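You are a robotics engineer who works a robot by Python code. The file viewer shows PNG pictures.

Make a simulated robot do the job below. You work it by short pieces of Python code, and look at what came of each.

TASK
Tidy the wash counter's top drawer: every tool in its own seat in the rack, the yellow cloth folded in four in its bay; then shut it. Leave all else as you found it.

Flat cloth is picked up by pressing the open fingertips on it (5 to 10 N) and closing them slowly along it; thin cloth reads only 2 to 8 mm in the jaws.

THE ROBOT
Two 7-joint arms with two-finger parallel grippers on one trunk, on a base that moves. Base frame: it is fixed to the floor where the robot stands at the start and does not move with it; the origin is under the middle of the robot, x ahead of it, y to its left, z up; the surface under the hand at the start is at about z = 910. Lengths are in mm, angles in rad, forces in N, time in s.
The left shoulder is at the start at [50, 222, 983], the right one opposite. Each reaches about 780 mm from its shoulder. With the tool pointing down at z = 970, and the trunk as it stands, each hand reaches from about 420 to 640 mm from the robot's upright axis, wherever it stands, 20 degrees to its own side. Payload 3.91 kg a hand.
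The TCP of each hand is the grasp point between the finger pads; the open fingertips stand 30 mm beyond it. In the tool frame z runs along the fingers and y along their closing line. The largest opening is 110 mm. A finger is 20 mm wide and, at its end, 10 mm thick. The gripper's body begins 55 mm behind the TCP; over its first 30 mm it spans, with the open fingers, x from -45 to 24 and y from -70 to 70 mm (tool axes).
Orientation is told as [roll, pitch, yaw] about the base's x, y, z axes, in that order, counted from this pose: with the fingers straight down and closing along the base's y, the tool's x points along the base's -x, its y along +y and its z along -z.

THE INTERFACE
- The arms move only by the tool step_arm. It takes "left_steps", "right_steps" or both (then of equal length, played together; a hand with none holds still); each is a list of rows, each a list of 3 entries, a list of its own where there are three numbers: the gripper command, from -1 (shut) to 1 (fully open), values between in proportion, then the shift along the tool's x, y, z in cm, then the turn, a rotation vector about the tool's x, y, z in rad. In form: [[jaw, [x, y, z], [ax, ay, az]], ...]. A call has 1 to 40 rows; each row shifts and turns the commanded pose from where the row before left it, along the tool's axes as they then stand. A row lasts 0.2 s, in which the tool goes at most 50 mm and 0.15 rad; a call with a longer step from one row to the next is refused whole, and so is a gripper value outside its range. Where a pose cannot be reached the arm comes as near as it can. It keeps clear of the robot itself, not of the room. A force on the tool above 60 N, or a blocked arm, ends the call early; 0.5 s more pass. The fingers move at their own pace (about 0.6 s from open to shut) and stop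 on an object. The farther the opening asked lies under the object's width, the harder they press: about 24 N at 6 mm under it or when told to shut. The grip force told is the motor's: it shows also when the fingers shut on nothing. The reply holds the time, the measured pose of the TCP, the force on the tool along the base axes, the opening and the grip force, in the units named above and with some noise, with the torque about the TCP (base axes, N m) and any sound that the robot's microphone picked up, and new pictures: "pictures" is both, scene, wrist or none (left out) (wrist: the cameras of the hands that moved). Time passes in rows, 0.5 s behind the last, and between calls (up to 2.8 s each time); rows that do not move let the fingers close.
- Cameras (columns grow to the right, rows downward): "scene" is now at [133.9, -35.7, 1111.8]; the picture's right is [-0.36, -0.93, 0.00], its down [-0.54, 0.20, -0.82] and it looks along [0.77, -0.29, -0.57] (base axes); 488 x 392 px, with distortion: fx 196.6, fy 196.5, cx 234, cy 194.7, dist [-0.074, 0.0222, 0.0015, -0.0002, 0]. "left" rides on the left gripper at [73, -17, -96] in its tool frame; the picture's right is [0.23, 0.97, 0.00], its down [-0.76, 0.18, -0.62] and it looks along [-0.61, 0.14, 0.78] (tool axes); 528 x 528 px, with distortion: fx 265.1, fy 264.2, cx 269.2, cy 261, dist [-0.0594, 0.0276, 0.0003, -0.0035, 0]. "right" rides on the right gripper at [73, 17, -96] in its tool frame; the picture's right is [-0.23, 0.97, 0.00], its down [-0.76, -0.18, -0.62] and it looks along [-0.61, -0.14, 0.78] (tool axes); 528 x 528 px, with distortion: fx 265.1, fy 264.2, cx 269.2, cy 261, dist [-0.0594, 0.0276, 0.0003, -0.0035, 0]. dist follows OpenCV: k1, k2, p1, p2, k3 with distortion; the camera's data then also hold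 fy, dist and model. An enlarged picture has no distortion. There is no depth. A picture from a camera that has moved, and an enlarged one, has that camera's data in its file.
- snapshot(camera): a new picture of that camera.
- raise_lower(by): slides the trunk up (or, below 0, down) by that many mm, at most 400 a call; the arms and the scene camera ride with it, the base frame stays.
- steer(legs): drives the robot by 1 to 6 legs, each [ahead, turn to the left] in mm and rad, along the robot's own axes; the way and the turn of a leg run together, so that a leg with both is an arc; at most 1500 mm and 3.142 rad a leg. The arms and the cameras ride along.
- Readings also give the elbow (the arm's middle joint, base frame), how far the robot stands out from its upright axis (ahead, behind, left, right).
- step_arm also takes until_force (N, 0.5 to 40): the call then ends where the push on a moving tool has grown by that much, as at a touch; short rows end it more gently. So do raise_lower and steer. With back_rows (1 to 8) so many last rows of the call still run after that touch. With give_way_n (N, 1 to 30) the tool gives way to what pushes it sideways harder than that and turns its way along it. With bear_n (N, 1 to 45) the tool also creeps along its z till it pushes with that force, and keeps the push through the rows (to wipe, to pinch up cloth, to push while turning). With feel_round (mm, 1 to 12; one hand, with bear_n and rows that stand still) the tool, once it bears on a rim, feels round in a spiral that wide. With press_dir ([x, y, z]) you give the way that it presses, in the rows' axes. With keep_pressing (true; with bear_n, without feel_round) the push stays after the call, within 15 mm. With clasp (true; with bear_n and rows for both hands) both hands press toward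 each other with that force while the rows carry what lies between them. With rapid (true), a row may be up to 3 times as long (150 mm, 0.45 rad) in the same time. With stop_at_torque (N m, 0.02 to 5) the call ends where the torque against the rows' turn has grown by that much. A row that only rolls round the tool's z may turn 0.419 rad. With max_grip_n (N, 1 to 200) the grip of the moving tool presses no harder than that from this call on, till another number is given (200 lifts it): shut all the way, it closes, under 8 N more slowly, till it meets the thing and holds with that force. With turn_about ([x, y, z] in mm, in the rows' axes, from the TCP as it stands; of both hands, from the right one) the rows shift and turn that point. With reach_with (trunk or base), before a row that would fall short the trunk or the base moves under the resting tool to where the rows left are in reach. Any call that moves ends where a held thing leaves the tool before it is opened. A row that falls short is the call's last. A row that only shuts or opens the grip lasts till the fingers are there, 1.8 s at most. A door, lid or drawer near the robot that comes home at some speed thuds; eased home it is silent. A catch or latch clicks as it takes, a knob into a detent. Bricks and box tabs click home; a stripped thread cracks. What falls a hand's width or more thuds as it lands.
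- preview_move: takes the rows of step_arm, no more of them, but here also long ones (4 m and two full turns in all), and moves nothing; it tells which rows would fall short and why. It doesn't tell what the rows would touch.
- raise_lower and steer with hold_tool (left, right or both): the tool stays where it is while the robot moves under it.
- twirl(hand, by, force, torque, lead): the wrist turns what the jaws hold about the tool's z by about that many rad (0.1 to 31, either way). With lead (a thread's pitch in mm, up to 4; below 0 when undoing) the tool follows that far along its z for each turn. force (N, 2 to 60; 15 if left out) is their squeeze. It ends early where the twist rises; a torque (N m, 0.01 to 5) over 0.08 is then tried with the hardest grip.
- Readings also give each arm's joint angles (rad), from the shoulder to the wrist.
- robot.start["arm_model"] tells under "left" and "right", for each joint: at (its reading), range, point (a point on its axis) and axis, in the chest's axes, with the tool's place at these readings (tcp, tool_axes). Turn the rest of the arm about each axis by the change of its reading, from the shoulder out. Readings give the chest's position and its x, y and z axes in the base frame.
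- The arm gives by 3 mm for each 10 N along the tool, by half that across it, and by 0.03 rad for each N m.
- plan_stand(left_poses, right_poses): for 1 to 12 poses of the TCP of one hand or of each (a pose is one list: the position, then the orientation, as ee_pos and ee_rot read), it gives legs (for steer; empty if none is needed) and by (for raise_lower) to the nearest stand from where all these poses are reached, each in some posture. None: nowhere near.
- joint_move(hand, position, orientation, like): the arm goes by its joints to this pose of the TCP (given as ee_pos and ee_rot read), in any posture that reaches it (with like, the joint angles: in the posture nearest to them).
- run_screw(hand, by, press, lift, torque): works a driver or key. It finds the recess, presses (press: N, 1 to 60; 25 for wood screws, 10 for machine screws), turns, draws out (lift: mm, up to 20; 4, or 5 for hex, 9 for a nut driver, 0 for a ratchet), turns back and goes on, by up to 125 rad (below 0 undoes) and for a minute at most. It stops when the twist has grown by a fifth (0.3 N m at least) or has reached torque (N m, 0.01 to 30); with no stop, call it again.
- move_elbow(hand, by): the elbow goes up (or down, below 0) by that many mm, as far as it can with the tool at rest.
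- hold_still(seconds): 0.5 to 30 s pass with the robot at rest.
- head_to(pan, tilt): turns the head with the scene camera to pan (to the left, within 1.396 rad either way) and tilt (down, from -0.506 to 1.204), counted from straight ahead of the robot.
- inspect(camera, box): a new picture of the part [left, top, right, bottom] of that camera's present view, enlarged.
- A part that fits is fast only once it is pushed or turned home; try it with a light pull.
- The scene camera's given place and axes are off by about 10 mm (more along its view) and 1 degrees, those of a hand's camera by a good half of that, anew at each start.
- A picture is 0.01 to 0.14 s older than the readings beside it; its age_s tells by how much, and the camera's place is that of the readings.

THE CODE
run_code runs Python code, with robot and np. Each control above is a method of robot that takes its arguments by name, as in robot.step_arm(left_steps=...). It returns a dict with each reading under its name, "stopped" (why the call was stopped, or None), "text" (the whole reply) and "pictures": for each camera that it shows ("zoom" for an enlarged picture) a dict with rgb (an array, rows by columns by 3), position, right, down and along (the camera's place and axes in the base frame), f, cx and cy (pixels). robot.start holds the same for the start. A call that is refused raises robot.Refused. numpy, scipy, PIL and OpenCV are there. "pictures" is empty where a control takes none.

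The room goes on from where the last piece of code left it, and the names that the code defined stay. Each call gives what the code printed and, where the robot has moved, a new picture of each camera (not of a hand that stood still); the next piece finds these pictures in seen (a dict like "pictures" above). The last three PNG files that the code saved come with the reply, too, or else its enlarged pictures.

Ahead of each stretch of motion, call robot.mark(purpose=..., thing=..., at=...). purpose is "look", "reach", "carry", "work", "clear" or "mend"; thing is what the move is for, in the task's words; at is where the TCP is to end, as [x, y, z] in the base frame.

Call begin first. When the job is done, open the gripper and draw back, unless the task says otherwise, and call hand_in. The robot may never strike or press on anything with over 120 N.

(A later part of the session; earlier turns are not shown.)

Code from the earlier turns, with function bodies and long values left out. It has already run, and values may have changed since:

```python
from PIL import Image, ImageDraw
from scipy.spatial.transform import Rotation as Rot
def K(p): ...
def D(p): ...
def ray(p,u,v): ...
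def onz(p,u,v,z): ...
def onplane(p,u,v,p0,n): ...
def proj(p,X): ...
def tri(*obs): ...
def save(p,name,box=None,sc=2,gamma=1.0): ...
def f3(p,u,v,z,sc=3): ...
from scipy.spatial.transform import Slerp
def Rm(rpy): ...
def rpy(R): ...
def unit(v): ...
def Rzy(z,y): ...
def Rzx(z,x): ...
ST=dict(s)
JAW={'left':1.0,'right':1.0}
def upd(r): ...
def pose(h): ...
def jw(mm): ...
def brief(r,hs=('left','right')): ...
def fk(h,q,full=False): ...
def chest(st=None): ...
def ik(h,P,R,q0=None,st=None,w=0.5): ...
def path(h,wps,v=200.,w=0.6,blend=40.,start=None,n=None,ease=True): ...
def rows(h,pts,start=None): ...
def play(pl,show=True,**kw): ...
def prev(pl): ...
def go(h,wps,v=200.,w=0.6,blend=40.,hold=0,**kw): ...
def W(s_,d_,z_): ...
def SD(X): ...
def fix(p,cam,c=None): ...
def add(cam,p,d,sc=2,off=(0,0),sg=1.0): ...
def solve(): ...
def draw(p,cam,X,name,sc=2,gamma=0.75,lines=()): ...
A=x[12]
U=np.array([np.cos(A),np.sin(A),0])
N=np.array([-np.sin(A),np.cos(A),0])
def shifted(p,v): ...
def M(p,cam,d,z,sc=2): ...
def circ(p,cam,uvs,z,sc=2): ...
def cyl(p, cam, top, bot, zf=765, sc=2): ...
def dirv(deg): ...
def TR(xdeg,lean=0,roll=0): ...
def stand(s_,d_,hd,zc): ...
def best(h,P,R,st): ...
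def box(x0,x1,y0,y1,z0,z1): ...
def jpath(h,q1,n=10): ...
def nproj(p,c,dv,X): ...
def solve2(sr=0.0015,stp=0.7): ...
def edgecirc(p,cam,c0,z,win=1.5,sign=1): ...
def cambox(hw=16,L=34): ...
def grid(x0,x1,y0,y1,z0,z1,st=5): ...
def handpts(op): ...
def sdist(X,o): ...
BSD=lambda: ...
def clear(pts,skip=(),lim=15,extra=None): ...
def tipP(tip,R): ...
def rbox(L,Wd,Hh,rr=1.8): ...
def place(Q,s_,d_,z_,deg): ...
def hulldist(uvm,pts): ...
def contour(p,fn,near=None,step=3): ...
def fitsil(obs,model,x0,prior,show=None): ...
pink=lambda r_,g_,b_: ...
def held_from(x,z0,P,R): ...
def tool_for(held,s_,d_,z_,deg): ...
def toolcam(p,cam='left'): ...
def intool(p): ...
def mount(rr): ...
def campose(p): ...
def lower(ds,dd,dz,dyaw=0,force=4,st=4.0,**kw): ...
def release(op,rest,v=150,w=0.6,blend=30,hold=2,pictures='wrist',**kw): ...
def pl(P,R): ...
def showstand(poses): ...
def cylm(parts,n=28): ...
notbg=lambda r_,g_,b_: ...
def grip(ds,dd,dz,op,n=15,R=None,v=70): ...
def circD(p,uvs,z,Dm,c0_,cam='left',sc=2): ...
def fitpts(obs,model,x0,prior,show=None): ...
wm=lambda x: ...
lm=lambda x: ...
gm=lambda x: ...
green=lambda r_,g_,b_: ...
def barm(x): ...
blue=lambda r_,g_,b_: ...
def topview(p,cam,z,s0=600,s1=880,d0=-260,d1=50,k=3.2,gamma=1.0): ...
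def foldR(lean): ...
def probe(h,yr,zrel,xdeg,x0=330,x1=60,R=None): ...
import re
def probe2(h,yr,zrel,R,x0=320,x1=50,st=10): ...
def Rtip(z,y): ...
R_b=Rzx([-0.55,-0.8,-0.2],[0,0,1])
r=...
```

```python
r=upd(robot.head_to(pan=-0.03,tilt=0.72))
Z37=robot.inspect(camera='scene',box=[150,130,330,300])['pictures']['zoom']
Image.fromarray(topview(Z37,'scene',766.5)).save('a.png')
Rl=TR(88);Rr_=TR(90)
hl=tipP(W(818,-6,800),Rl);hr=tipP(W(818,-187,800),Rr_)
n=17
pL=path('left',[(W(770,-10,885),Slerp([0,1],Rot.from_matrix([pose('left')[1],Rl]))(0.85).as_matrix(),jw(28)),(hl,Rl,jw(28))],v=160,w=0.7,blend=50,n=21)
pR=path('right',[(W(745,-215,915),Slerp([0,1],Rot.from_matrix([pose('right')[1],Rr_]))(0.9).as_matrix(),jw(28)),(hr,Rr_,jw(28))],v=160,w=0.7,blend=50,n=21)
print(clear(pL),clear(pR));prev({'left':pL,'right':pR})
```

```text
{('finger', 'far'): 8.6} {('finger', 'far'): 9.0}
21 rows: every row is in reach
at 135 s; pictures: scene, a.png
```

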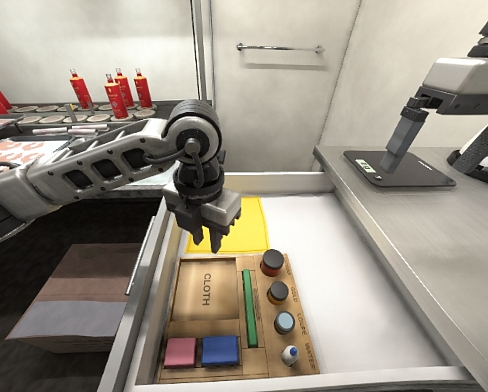

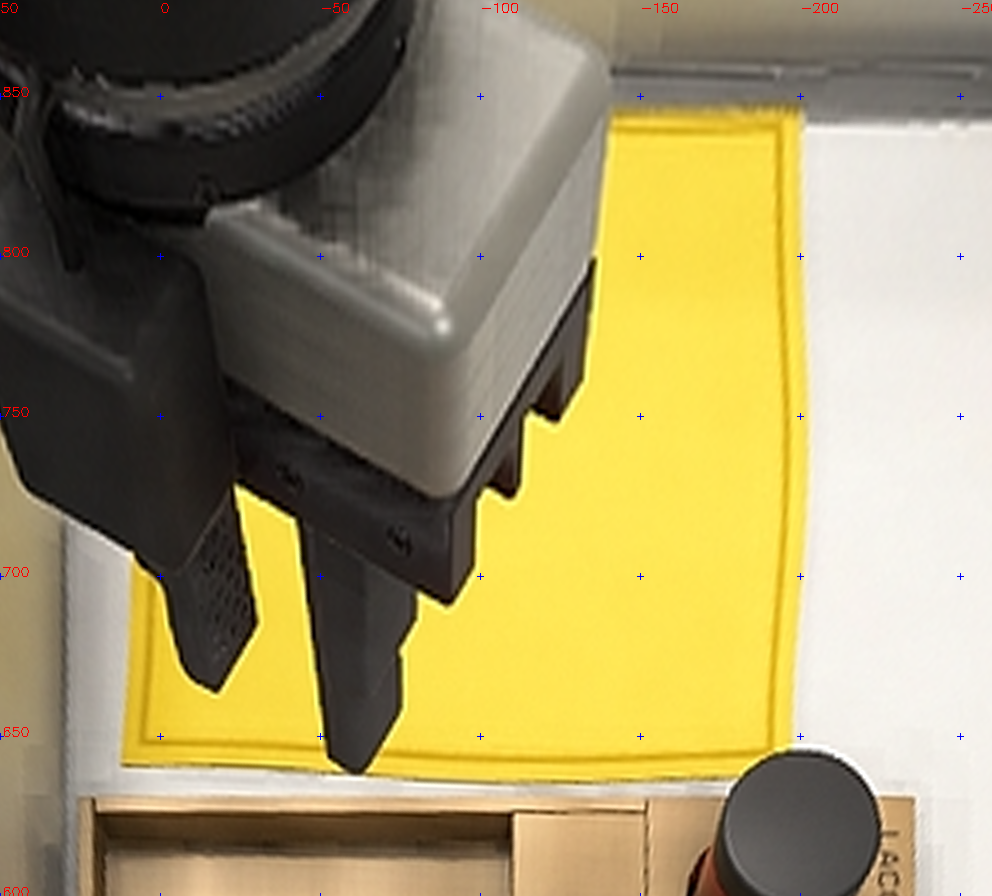

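```python
robot.mark(purpose='reach',thing='yellow cloth',at=W(821,-6,797).tolist())
r=play({'left':pL,'right':pR},pictures='both')
print(SD(pose('left')[0]),SD(pose('right')[0]),r['chest position'])
ZL38=robot.inspect(camera='left',box=[130,80,430,380])['pictures']['zoom'];save(ZL38,'a.png',sc=2,gamma=1)
ZR38=robot.inspect(camera='right',box=[130,80,430,380])['pictures']['zoom'];save(ZR38,'b.png',sc=2,gamma=1)
Z38=robot.inspect(camera='scene',box=[160,150,300,270])['pictures']['zoom'];save(Z38,'c.png',sc=2,gamma=1)
```

```text
t 139.9 stopped: None
left [744.8, 336.6, 830.1] [-0.003, 0.001, -1.174] F [0.2, -0.6, 0.1] open 28.1 grip 0.0 q [1.407, 0.063, -1.388, 0.648, -1.808, 1.55, 2.11] elb [456.8, 356.5, 1033.3]
right [820.5, 170.6, 830.7] [-0.003, -0.004, -1.138] F [-0.8, 0.8, 0.7] open 28.3 grip 0.0 q [1.511, 0.129, -1.698, 0.717, -1.51, 1.443, -0.988] elb [654.3, -59.9, 1055.2]
  > left joints allow a turn about the tool's z of: [5.061, -0.873]
  > right joints allow a turn about the tool's z of: [4.014, -1.92]
  > stops so far: 1
[817.3  -5.3 830.1] [ 816.7 -187.8  830.7] [237.8, 13.1, 1077.9]
at 140 s; pictures: scene, right, left, a.png, b.png, c.png
```

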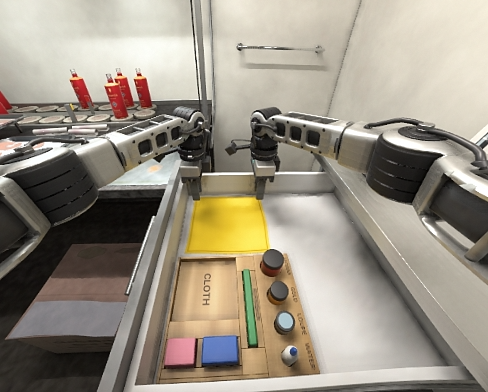

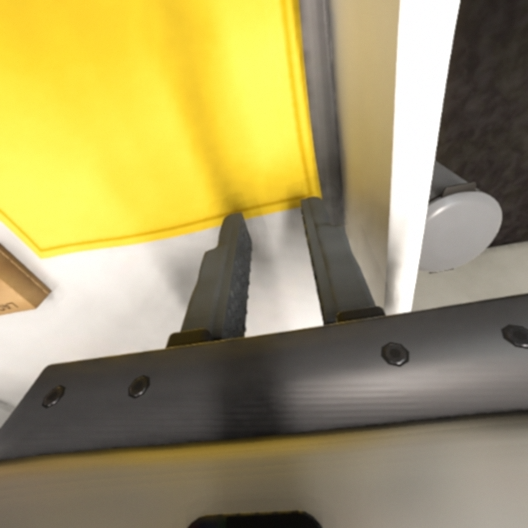

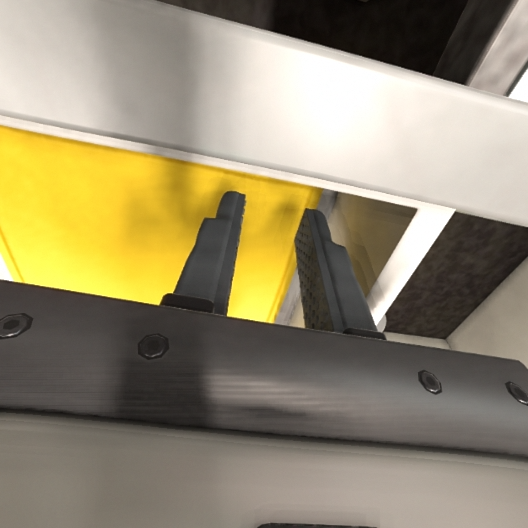

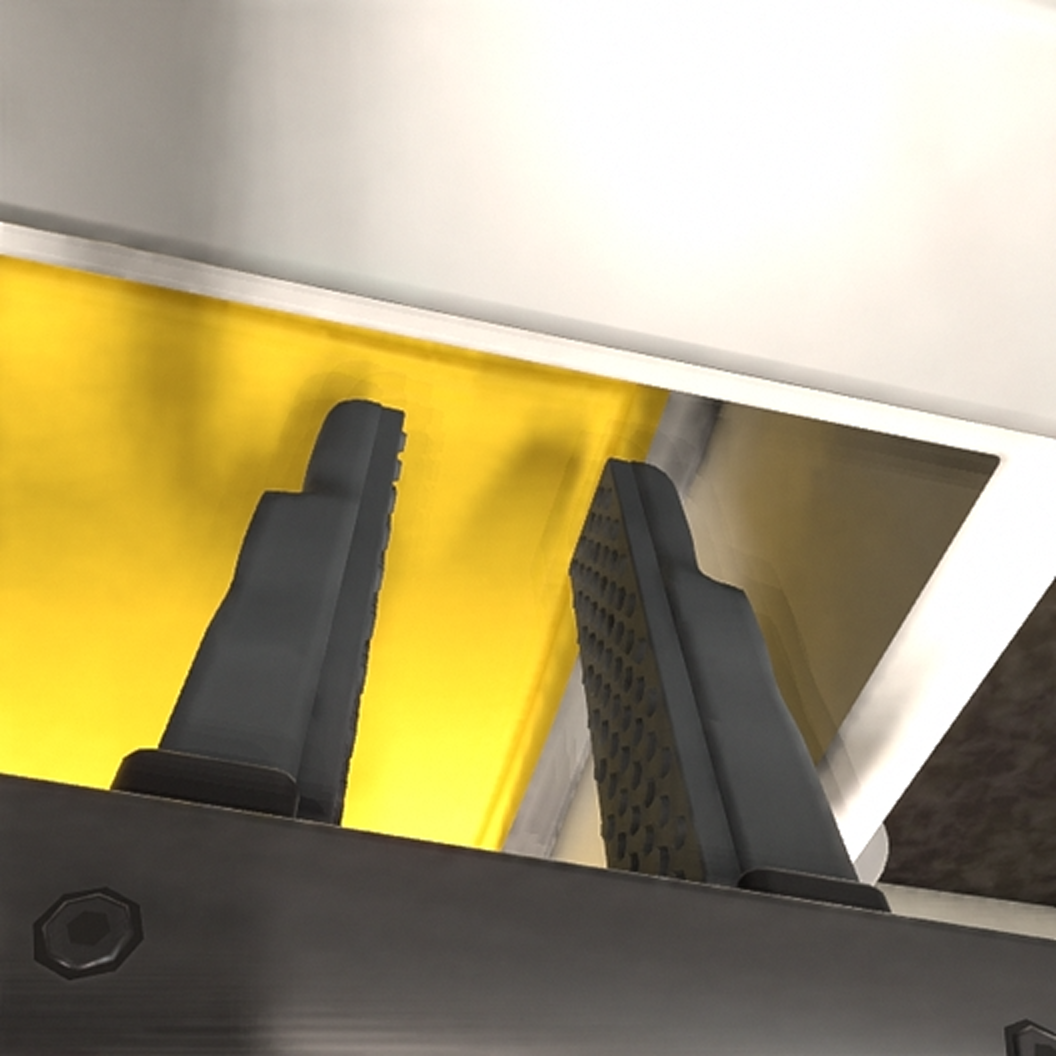

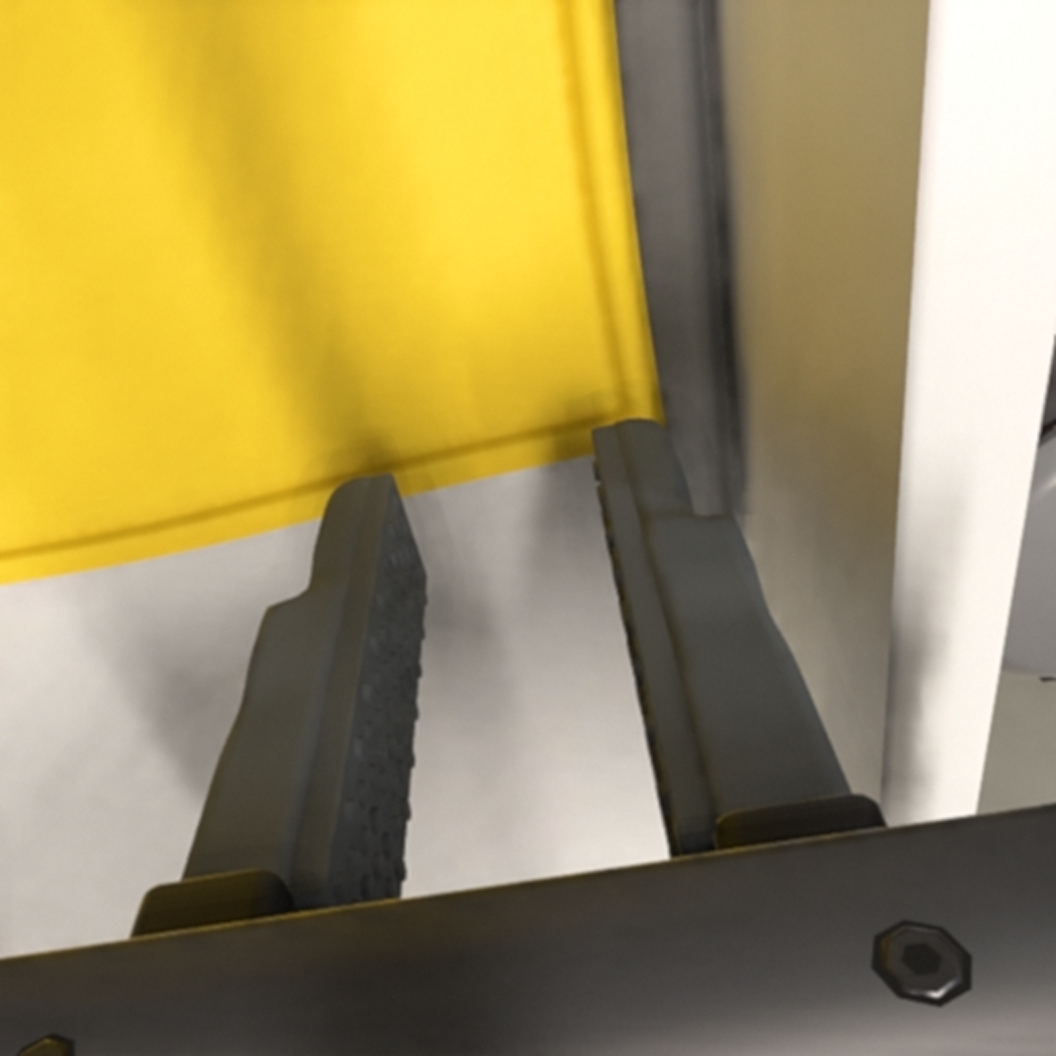

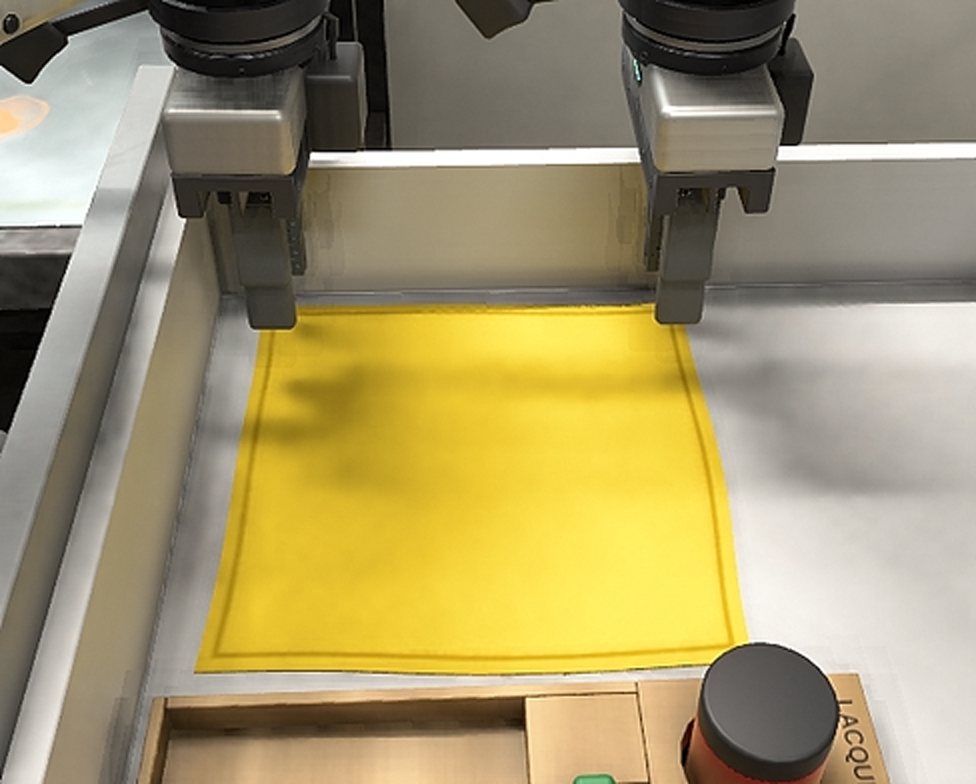

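```python
M(ZL38,'left',{'edge1':(668,392),'edge2':(560,700),'edge3':(500,850)},766.5)
M(ZL38,'left',{'wallfoot':(724,403),'wallfoot2':(549,858)},765)
M(ZL38,'left',{'walltop':(999,457),'walltop2':(822,760)},841)
print(SD(campose(ZL38)[0]))
M(ZR38,'right',{'edge':(660,400),'edge2':(616,0),'back':(500,476),'wf':(745,500),'wf2':(720,0)},766);M(ZR38,'right',{'wt':(884,790),'wt2':(929,0)},841)
Pr,Rr=pose('right');q=fix(ZR38,'right')
print('finger corners',[SD(onz(q,u/2,v/2,Pr[2]-30)) for u,v in [(593,430),(390,474),(426,575)]],'outer step',SD(onz(q,733/2,514/2,Pr[2]-8)))
Pl,Rl_=campose(ZL38);q=fix(ZL38,'left')
print('finger corners',[SD(onz(q,u/2,v/2,Pl[2]-30)) for u,v in [(404,412),(611,459),(569,572)]],'outer step',SD(onz(q,744/2,590/2,Pl[2]-8)),'mount',SD(onz(q,889/2,905/2,Pl[2]+45)))
```

```text
edge1 [848.9   1.4 766.5]; edge2 [848.1 -72.6 766.5]; edge3 [ 845.5 -126.4  766.5]; 
wallfoot [859.8   0.9 765. ]; wallfoot2 [ 859.3 -128.7  765. ]; 
walltop [860.5  28.4 841. ]; walltop2 [861.1 -12.5 841. ]; 
[818.7  -6.4 830.8]
edge [ 849.2 -190.   766. ]; edge2 [ 849.4 -127.2  766. ]; back [ 816.6 -199.   766. ]; wf [ 863.8 -215.3  766. ]; wf2 [ 864.1 -130.5  766. ]; 
wt [ 866.3 -218.8  841. ]; wt2 [ 865.3 -126.2  841. ]; 
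finger corners [array([ 835.5, -176.1,  800.7]), array([ 803.7, -176.4,  800.7]), array([ 804.1, -196.1,  800.7])] outer step [ 851.4 -181.1  822.7]
finger corners [array([804.4,   3.7, 800.8]), array([834.6,   2.6, 800.8]), array([833.5, -17.4, 800.8])] outer step [851.3  -1.8 822.8] mount [848.3   4.5 875.8]
at 140 s; pictures: none, as the robot has not moved
```

```python
Pl,Rl_=pose('left');Pr,Rr=pose('right')
gl=Pl+W(4,1,0);gl[2]=803;gr=Pr+W(5.3,-1,0);gr[2]=803
r=play({'left':path('left',[(gl,Rl,None)],v=60),'right':path('right',[(gr,Rr_,None)],v=60)},max_grip_n=200,pictures='none')
print(SD(pose('left')[0]),SD(pose('right')[0]))
robot.mark(purpose='work',thing='yellow cloth',at=gl.tolist())
def pinch(hs,op,N_=7,pre=4,step=4.0):
    ops=[op]*pre+list(np.arange(op-step,0.1,-step))+[0,0]
    a={h+'_steps':[[jw(o),[0,0,0],[0,0,0]] for o in ops] for h in hs}
    r=upd(robot.step_arm(**a,bear_n=N_,pictures='both'))
    for h in hs: JAW[h]=-1.0
    brief(r,hs);return r
if r['stopped'] is None:
    r=pinch(('left','right'),28)
    print(SD(pose('left')[0]),SD(pose('right')[0]))
    ZR39=robot.inspect(camera='right',box=[150,80,390,320])['pictures']['zoom'];save(ZR39,'b.png',sc=2,gamma=1)
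    Z39=robot.inspect(camera='scene',box=[160,160,300,270])['pictures']['zoom'];save(Z39,'c.png',sc=2,gamma=1)
```

```text
t 141.0 stopped: None
left [748.5, 339.5, 804.8] [-0.004, 0.005, -1.175] F [-0.4, 1.2, 0.7] open 28.1 grip 0.1 q [1.374, 0.016, -1.4, 0.545, -1.819, 1.494, 2.058] elb [460.7, 344.5, 1025.1]
right [825.4, 172.2, 803.2] [0.001, 0.002, -1.141] F [0.3, 0.7, 0.8] open 28.3 grip 0.1 q [1.457, 0.084, -1.703, 0.613, -1.518, 1.396, -1.038] elb [647.5, -48.6, 1040.5]
  > left joints allow a turn about the tool's z of: [5.061, -0.873]
  > right joints allow a turn about the tool's z of: [4.014, -1.92]
  > stops so far: 1
[821.9  -4.2 804.8] [ 821.9 -188.4  803.2]
t 145.8 stopped: None
left [749.0, 339.6, 798.8] [0.003, 0.0, -1.177] F [-1.0, -0.3, 5.5] open 2.1 grip 23.8 q [1.365, 0.012, -1.4, 0.531, -1.82, 1.475, 2.047] elb [461.8, 345.4, 1020.0]
right [825.9, 173.3, 798.3] [0.006, 0.006, -1.137] F [-2.0, 0.7, 7.9] open 2.9 grip 24.1 q [1.449, 0.082, -1.703, 0.604, -1.52, 1.382, -1.049] elb [645.8, -46.9, 1034.5]
  > left joints allow a turn about the tool's z of: [5.061, -0.873]
  > right joints allow a turn about the tool's z of: [4.014, -1.92]
  > stops so far: 1
[822.4  -4.4 798.8] [ 822.8 -187.6  798.3]
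at 146 s; pictures: scene, right, left, b.png, c.png
```

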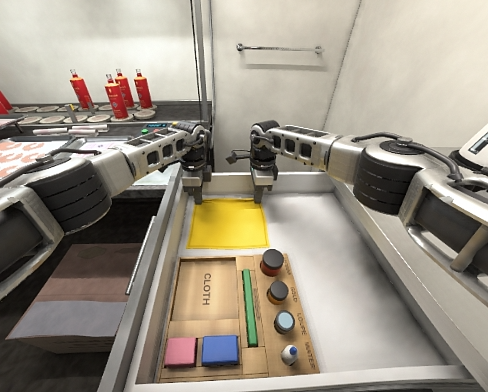

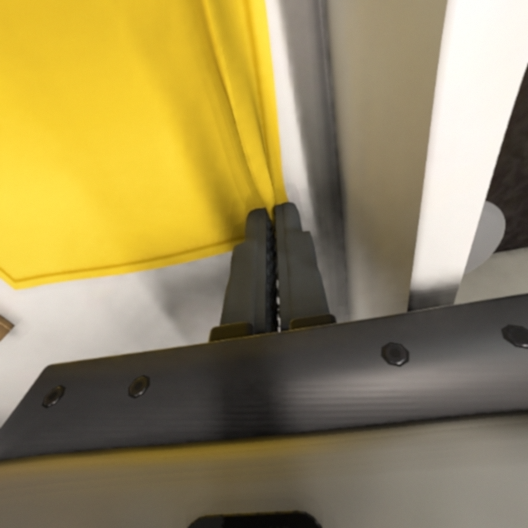

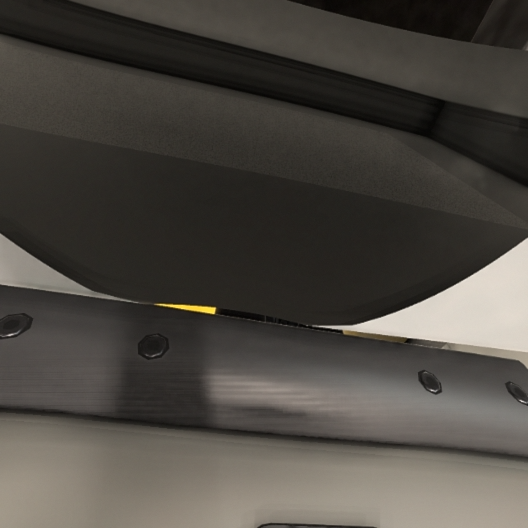

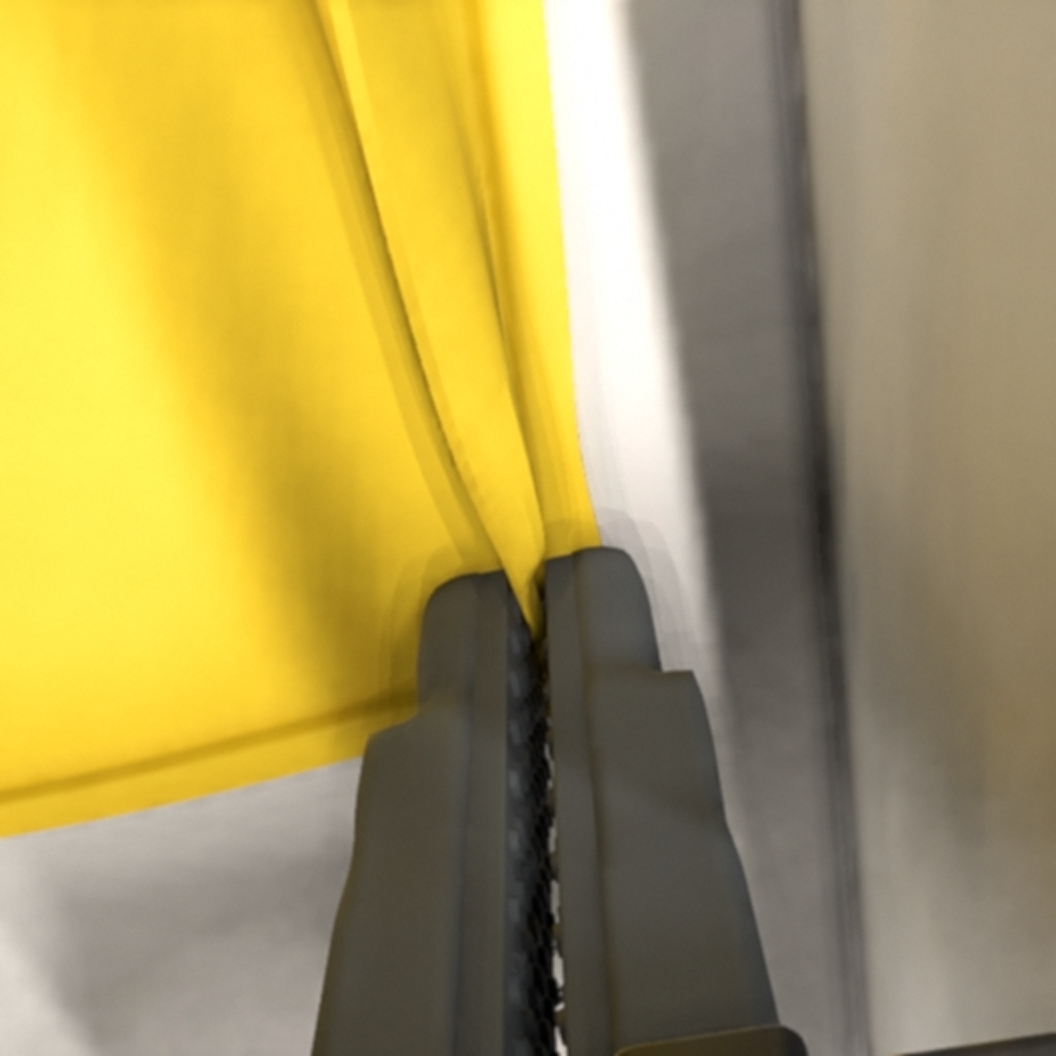

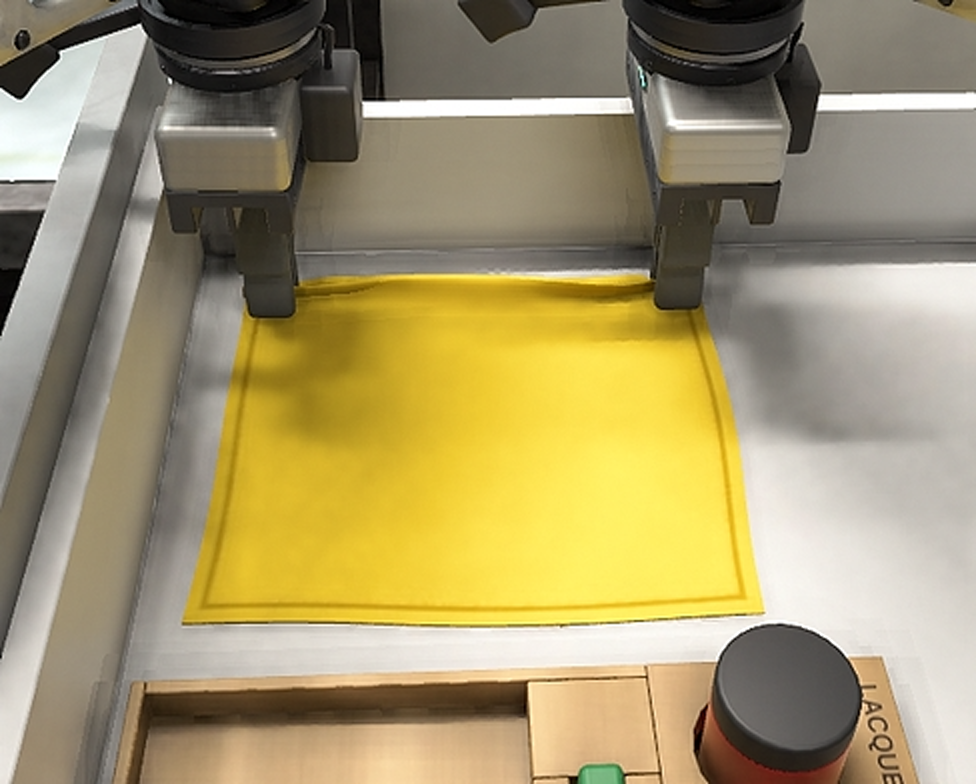

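```python
m=M(Z39,'scene',{'nf':(183,624),'nb':(765,613),'nm':(480,626)},766.5)
def foldpath(h,keys,n,d_,R0_,pitch=0):
    out=[]
    for s_,z_,ln in keys:
        R=Rot.from_rotvec(-N*np.radians(ln)).as_matrix()@Rot.from_rotvec(U*np.radians(pitch*ln/30)).as_matrix()@R0_
        out.append((tipP(W(s_,d_,z_),R),R,-1.0))
    return path(h,out,v=70,w=0.5,blend=14,n=n)
keys=[(812,790,2),(785,815,10),(750,822,20),(720,810,28)]
pL=foldpath('left',keys,12,-4.5,Rl,pitch=8);pR=foldpath('right',keys,12,-187,Rr_,pitch=8)
print(clear(pL,skip=('floor',)),clear(pR,skip=('floor',)))
for ln in (28,35,42):
    k2=[(688,780,ln)];a_=foldpath('left',k2,1,-4.5,Rl,pitch=8*30/ln*1.3);b_=foldpath('right',k2,1,-187,Rr_,pitch=8*30/ln*1.3);print(ln,clear(a_,skip=('floor',)),clear(b_,skip=('floor',)))
    prev({'left':pL+a_,'right':pR+b_})
```

```text
nf [653.5  11.  766.5]; nb [ 650.4 -198.4  766.5]; nm [648.7 -95.  766.5]; 
{} {}
28 {('cam', 'front'): 7.7} {('body', 'lacq2'): 5.7}
13 rows: every row is in reach
35 {('cam', 'front'): -3.8} {('body', 'lacq2'): -4.8}
13 rows: every row is in reach
42 {('body', 'rack'): 14.0, ('cam', 'front'): -9.5} {('finger', 'lacq2'): 13.9, ('body', 'rack'): 14.3, ('body', 'lacq2'): -15.2}
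13 rows: every row is in reach
at 146 s; pictures: scene
```

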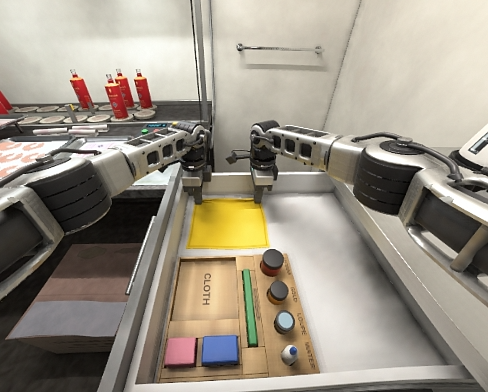

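```python
keys=[(812,790,2),(785,815,10),(750,822,19),(720,810,26)]
pL=foldpath('left',keys,12,-4.5,Rl,pitch=9);pR=foldpath('right',keys,12,-187,Rr_,pitch=9)
robot.mark(purpose='work',thing='yellow cloth',at=W(675,-4.5,807).tolist())
r=play({'left':pL,'right':pR},pictures='both')
ZR40=robot.inspect(camera='right',box=[100,40,420,360])['pictures']['zoom'];save(ZR40,'b.png',sc=2,gamma=1)
Z40=robot.inspect(camera='scene',box=[160,160,300,270])['pictures']['zoom'];save(Z40,'c.png',sc=2,gamma=1)
```

```text
t 148.6 stopped: None
left [645.5, 287.3, 831.8] [0.456, 0.141, -1.109] F [0.2, -0.2, -0.3] open 2.1 grip 24.3 q [1.346, 0.433, -1.559, 1.784, -2.26, 1.581, 2.93] elb [394.9, 448.5, 1016.5]
right [721.2, 121.8, 834.2] [0.454, 0.123, -1.086] F [-0.1, 0.6, -0.3] open 2.8 grip 24.2 q [1.545, 0.658, -1.792, 1.901, -2.093, 1.108, -0.194] elb [669.0, -216.4, 1068.2]
  > left joints allow a turn about the tool's z of: [6.283, -0.524]
  > right joints allow a turn about the tool's z of: [4.014, -3.142]
  > stops so far: 1
at 149 s; pictures: scene, right, left, b.png, c.png
```

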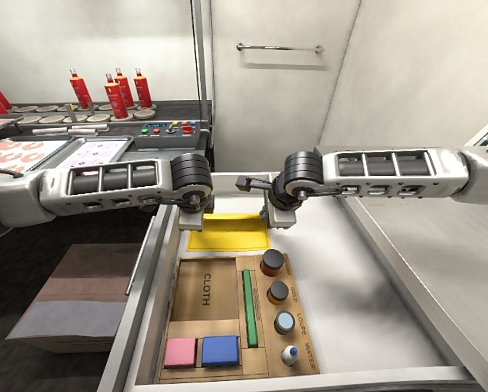

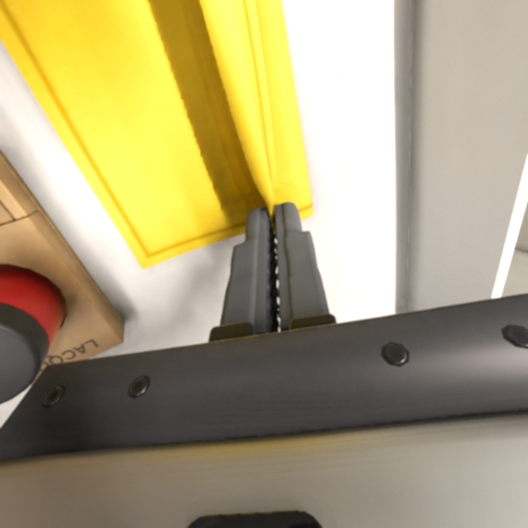

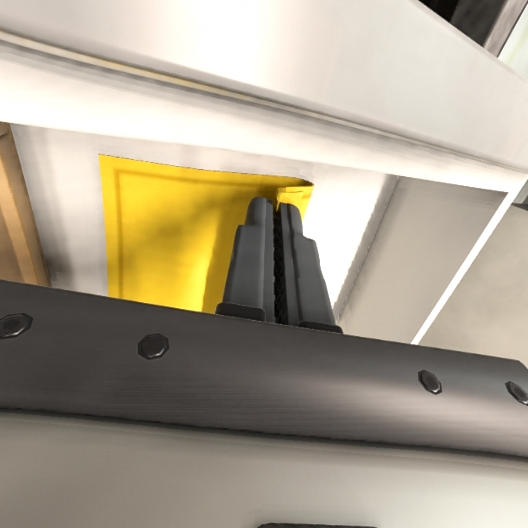

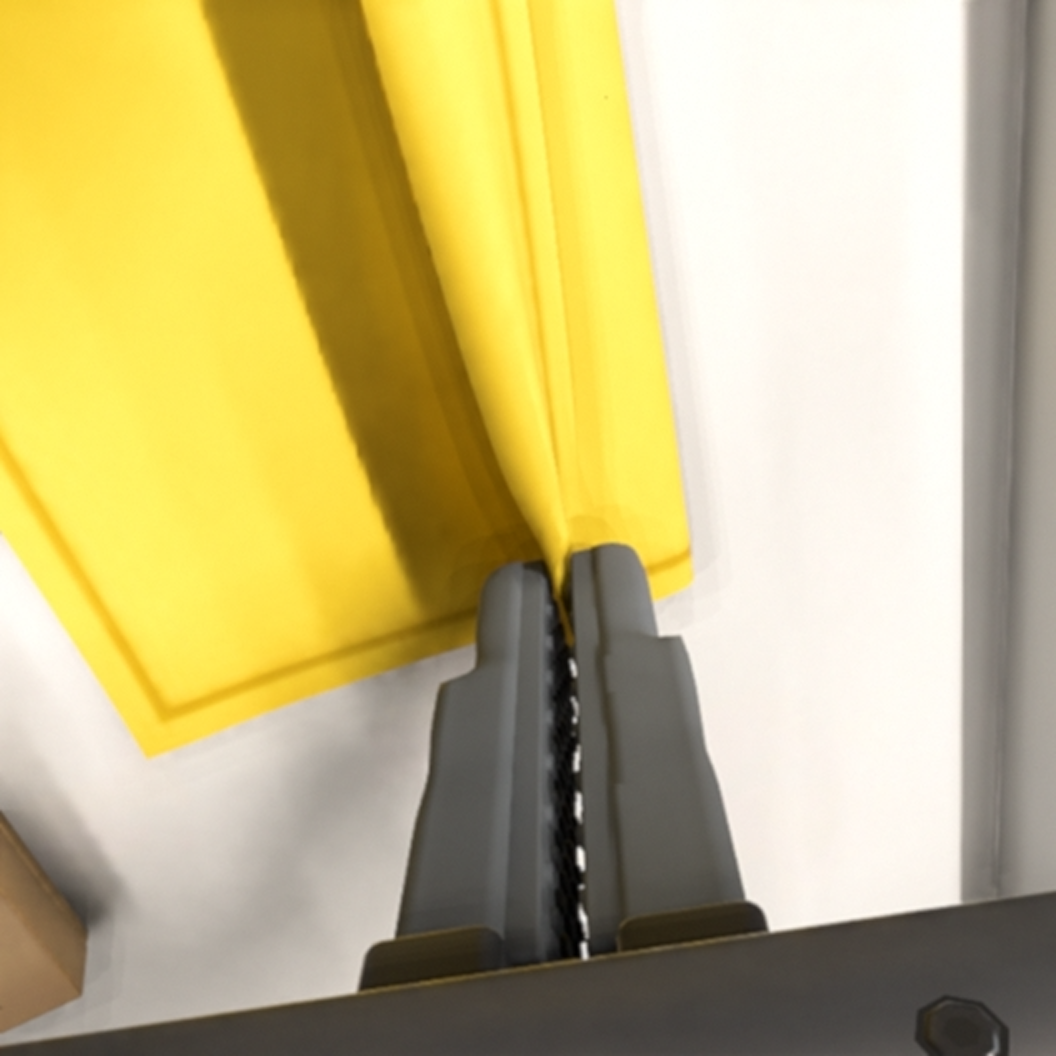

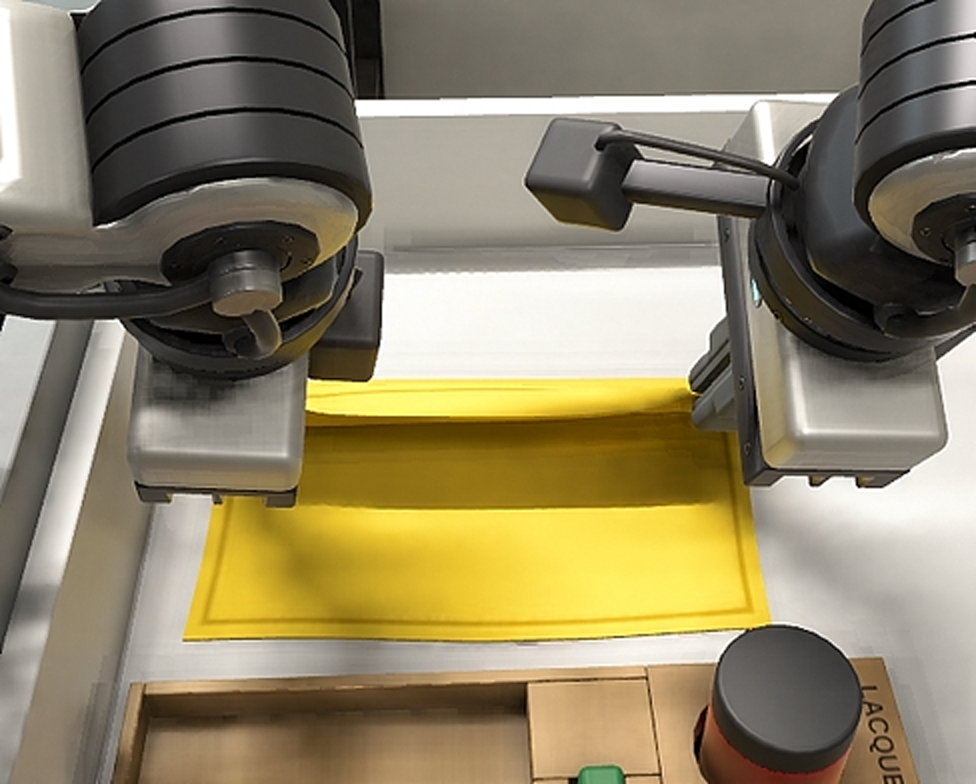

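```python
m=M(Z40,'scene',{'nf':(183,640),'nb':(771,626),'nm':(480,641)},766.5)
sn=np.mean([m['nf'][0],m['nb'][0]]);print(sn)
keys=[(700,802,26),(sn+36,788,26)]
pL=foldpath('left',keys,6,-3.5,Rl,pitch=9);pR=foldpath('right',keys,6,-186,Rr_,pitch=9)
print(clear(pL,skip=('floor',)),clear(pR,skip=('floor',)))
r=play({'left':pL,'right':pR},pictures='both')
ZR41=robot.inspect(camera='right',box=[100,40,420,360])['pictures']['zoom'];save(ZR41,'b.png',sc=2,gamma=1)
ZL41=robot.inspect(camera='left',box=[130,120,370,360])['pictures']['zoom'];save(ZL41,'a.png',sc=2,gamma=1)
Z41=robot.inspect(camera='scene',box=[160,175,300,270])['pictures']['zoom'];save(Z41,'c.png',sc=2,gamma=1)
```

```text
nf [647.1   9.8 766.5]; nb [ 645.  -199.4  766.5]; nm [642.7 -94.9 766.5]; 
646.0544300267981
{} {}
t 150.2 stopped: None
left [610.2, 271.8, 815.6] [0.453, 0.14, -1.11] F [-0.7, -1.3, 0.6] open 2.1 grip 23.8 q [1.271, 0.461, -1.557, 1.918, -2.328, 1.639, 3.016] elb [380.1, 448.0, 995.0]
right [687.6, 107.3, 812.5] [0.458, 0.121, -1.078] F [-0.5, 0.5, -0.3] open 2.8 grip 24.1 q [1.496, 0.695, -1.822, 2.032, -2.217, 1.131, -0.082] elb [665.7, -226.8, 1056.4]
  > left joints allow a turn about the tool's z of: [6.283, -0.524]
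  > right joints allow a turn about the tool's z of: [4.014, -3.316]
  > stops so far: 1
at 150 s; pictures: scene, right, left, b.png, a.png, c.png
```

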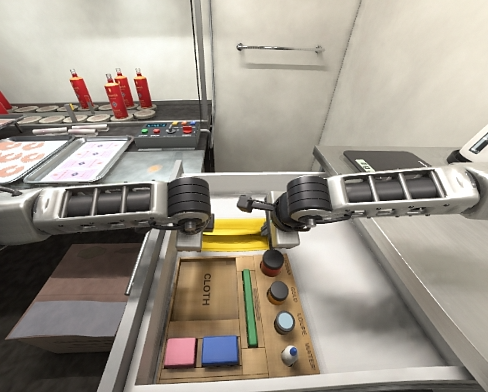

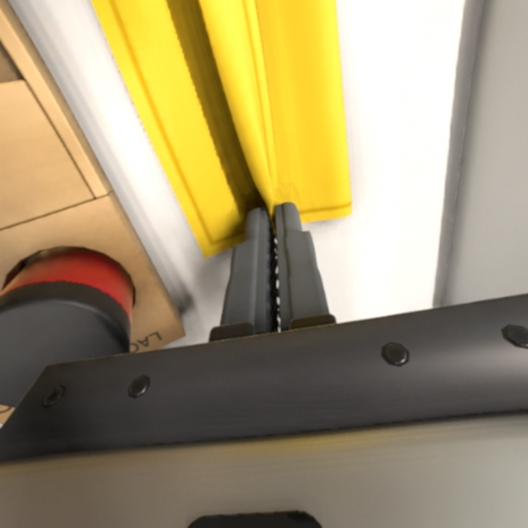

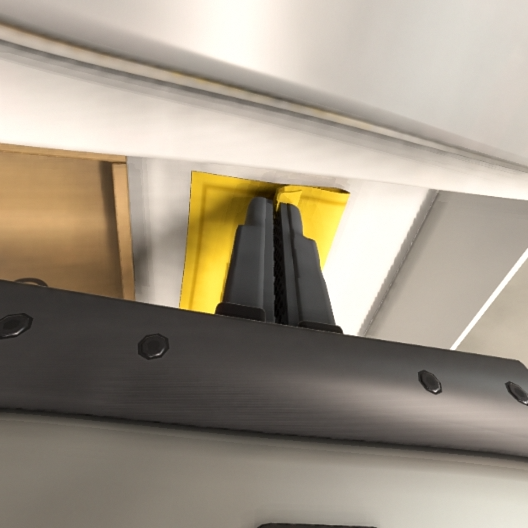

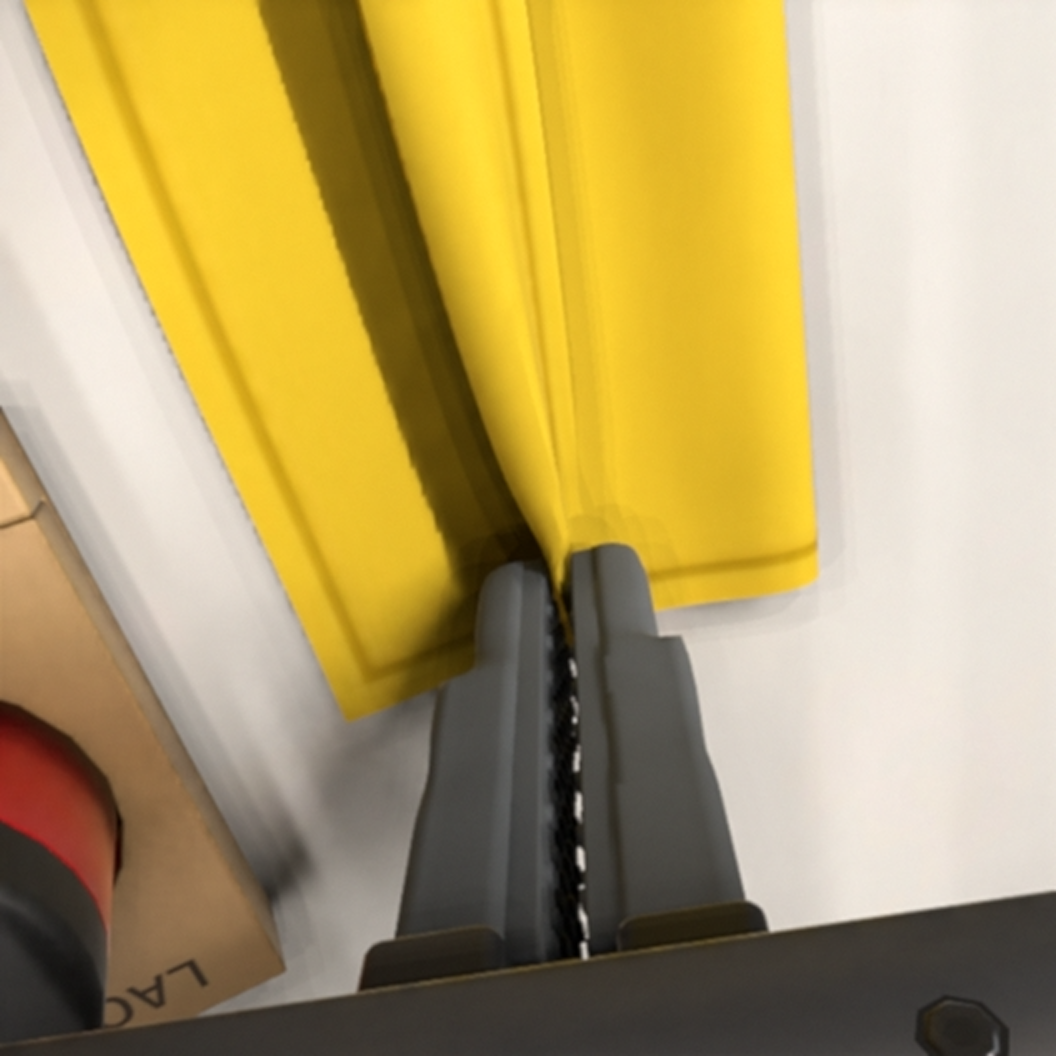

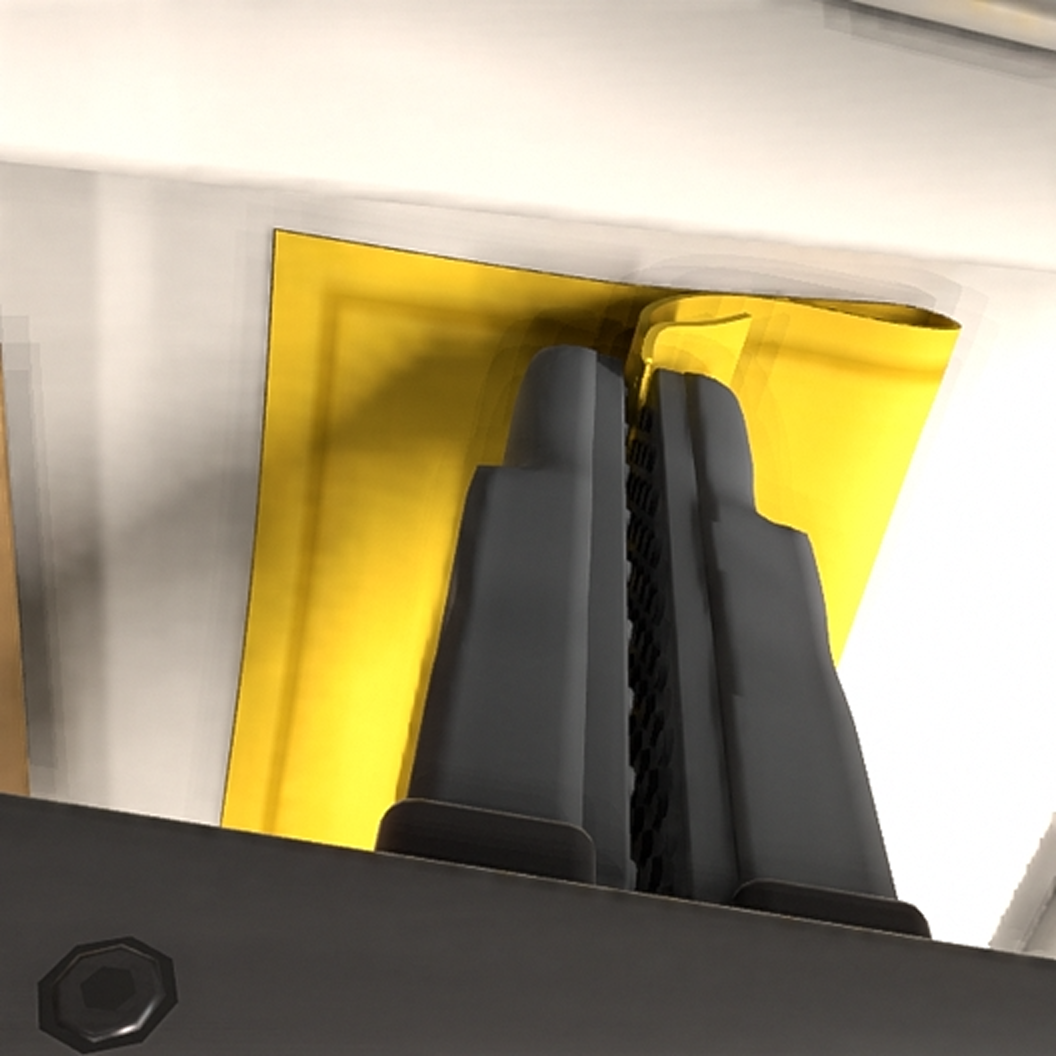

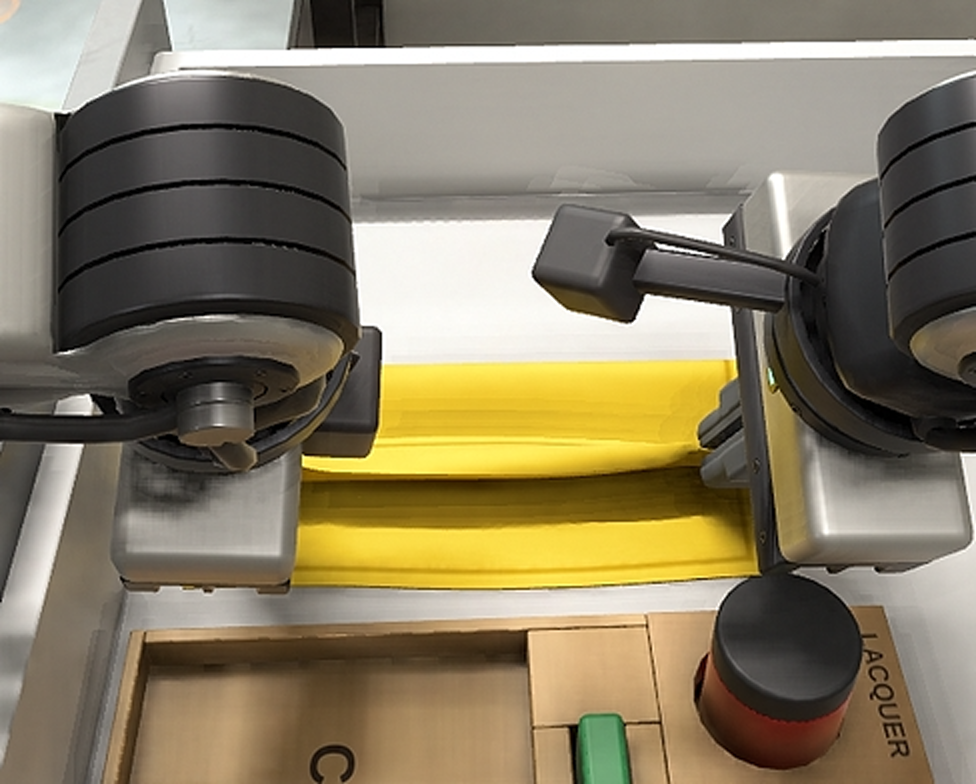

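```python
M(ZL41,'left',{'nf':(274,229)},766.5);M(ZL41,'left',{'fold':(961,325)},772)
pls={}
for h in ('left','right'):
    P,R=pose(h);JAW[h]=jw(16)
    R2=Rot.from_rotvec(N*np.radians(14)).as_matrix()@R
    pls[h]=[(P,R,jw(8)),(P,R,jw(16))]+path(h,[(P+W(-14,0,16),R,jw(16)),(P+W(-16,0,62),R2,jw(20))],v=70,blend=12,n=7)
    print(clear(pls[h],skip=('floor',)))
robot.mark(purpose='clear',thing='yellow cloth',at=pls['left'][-1][0].tolist())
r=play(pls,pictures='both')
ZR42=robot.inspect(camera='right',box=[100,20,420,340])['pictures']['zoom'];save(ZR42,'b.png',sc=2,gamma=1)
ZL42=robot.inspect(camera='left',box=[130,100,390,360])['pictures']['zoom'];save(ZL42,'a.png',sc=2,gamma=1)
Z42=robot.inspect(camera='scene',box=[170,190,290,270])['pictures']['zoom'];save(Z42,'c.png',sc=2,gamma=1)
```

```text
nf [645.3  10.4 766.5]; 
fold [746.3   6.6 772. ]; 
{}
{('body', 'lacq2'): 14.5}
t 152.8 stopped: None
left [597.4, 265.7, 878.0] [0.205, 0.141, -1.145] F [-0.5, -0.5, 0.1] open 19.4 grip 0.2 q [1.323, 0.433, -1.346, 1.861, -1.991, 1.838, 2.885] elb [393.3, 447.1, 1014.9]
right [673.9, 100.2, 876.0] [0.212, 0.134, -1.11] F [-0.5, 0.9, -0.3] open 19.2 grip 0.1 q [1.642, 0.695, -1.717, 1.977, -1.728, 1.265, -0.274] elb [669.2, -227.8, 1092.4]
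  > left joints allow a turn about the tool's z of: [5.934, -0.175]
  > right joints allow a turn about the tool's z of: [3.316, -2.618]
  > stops so far: 1
at 153 s; pictures: scene, right, left, b.png, a.png, c.png
```

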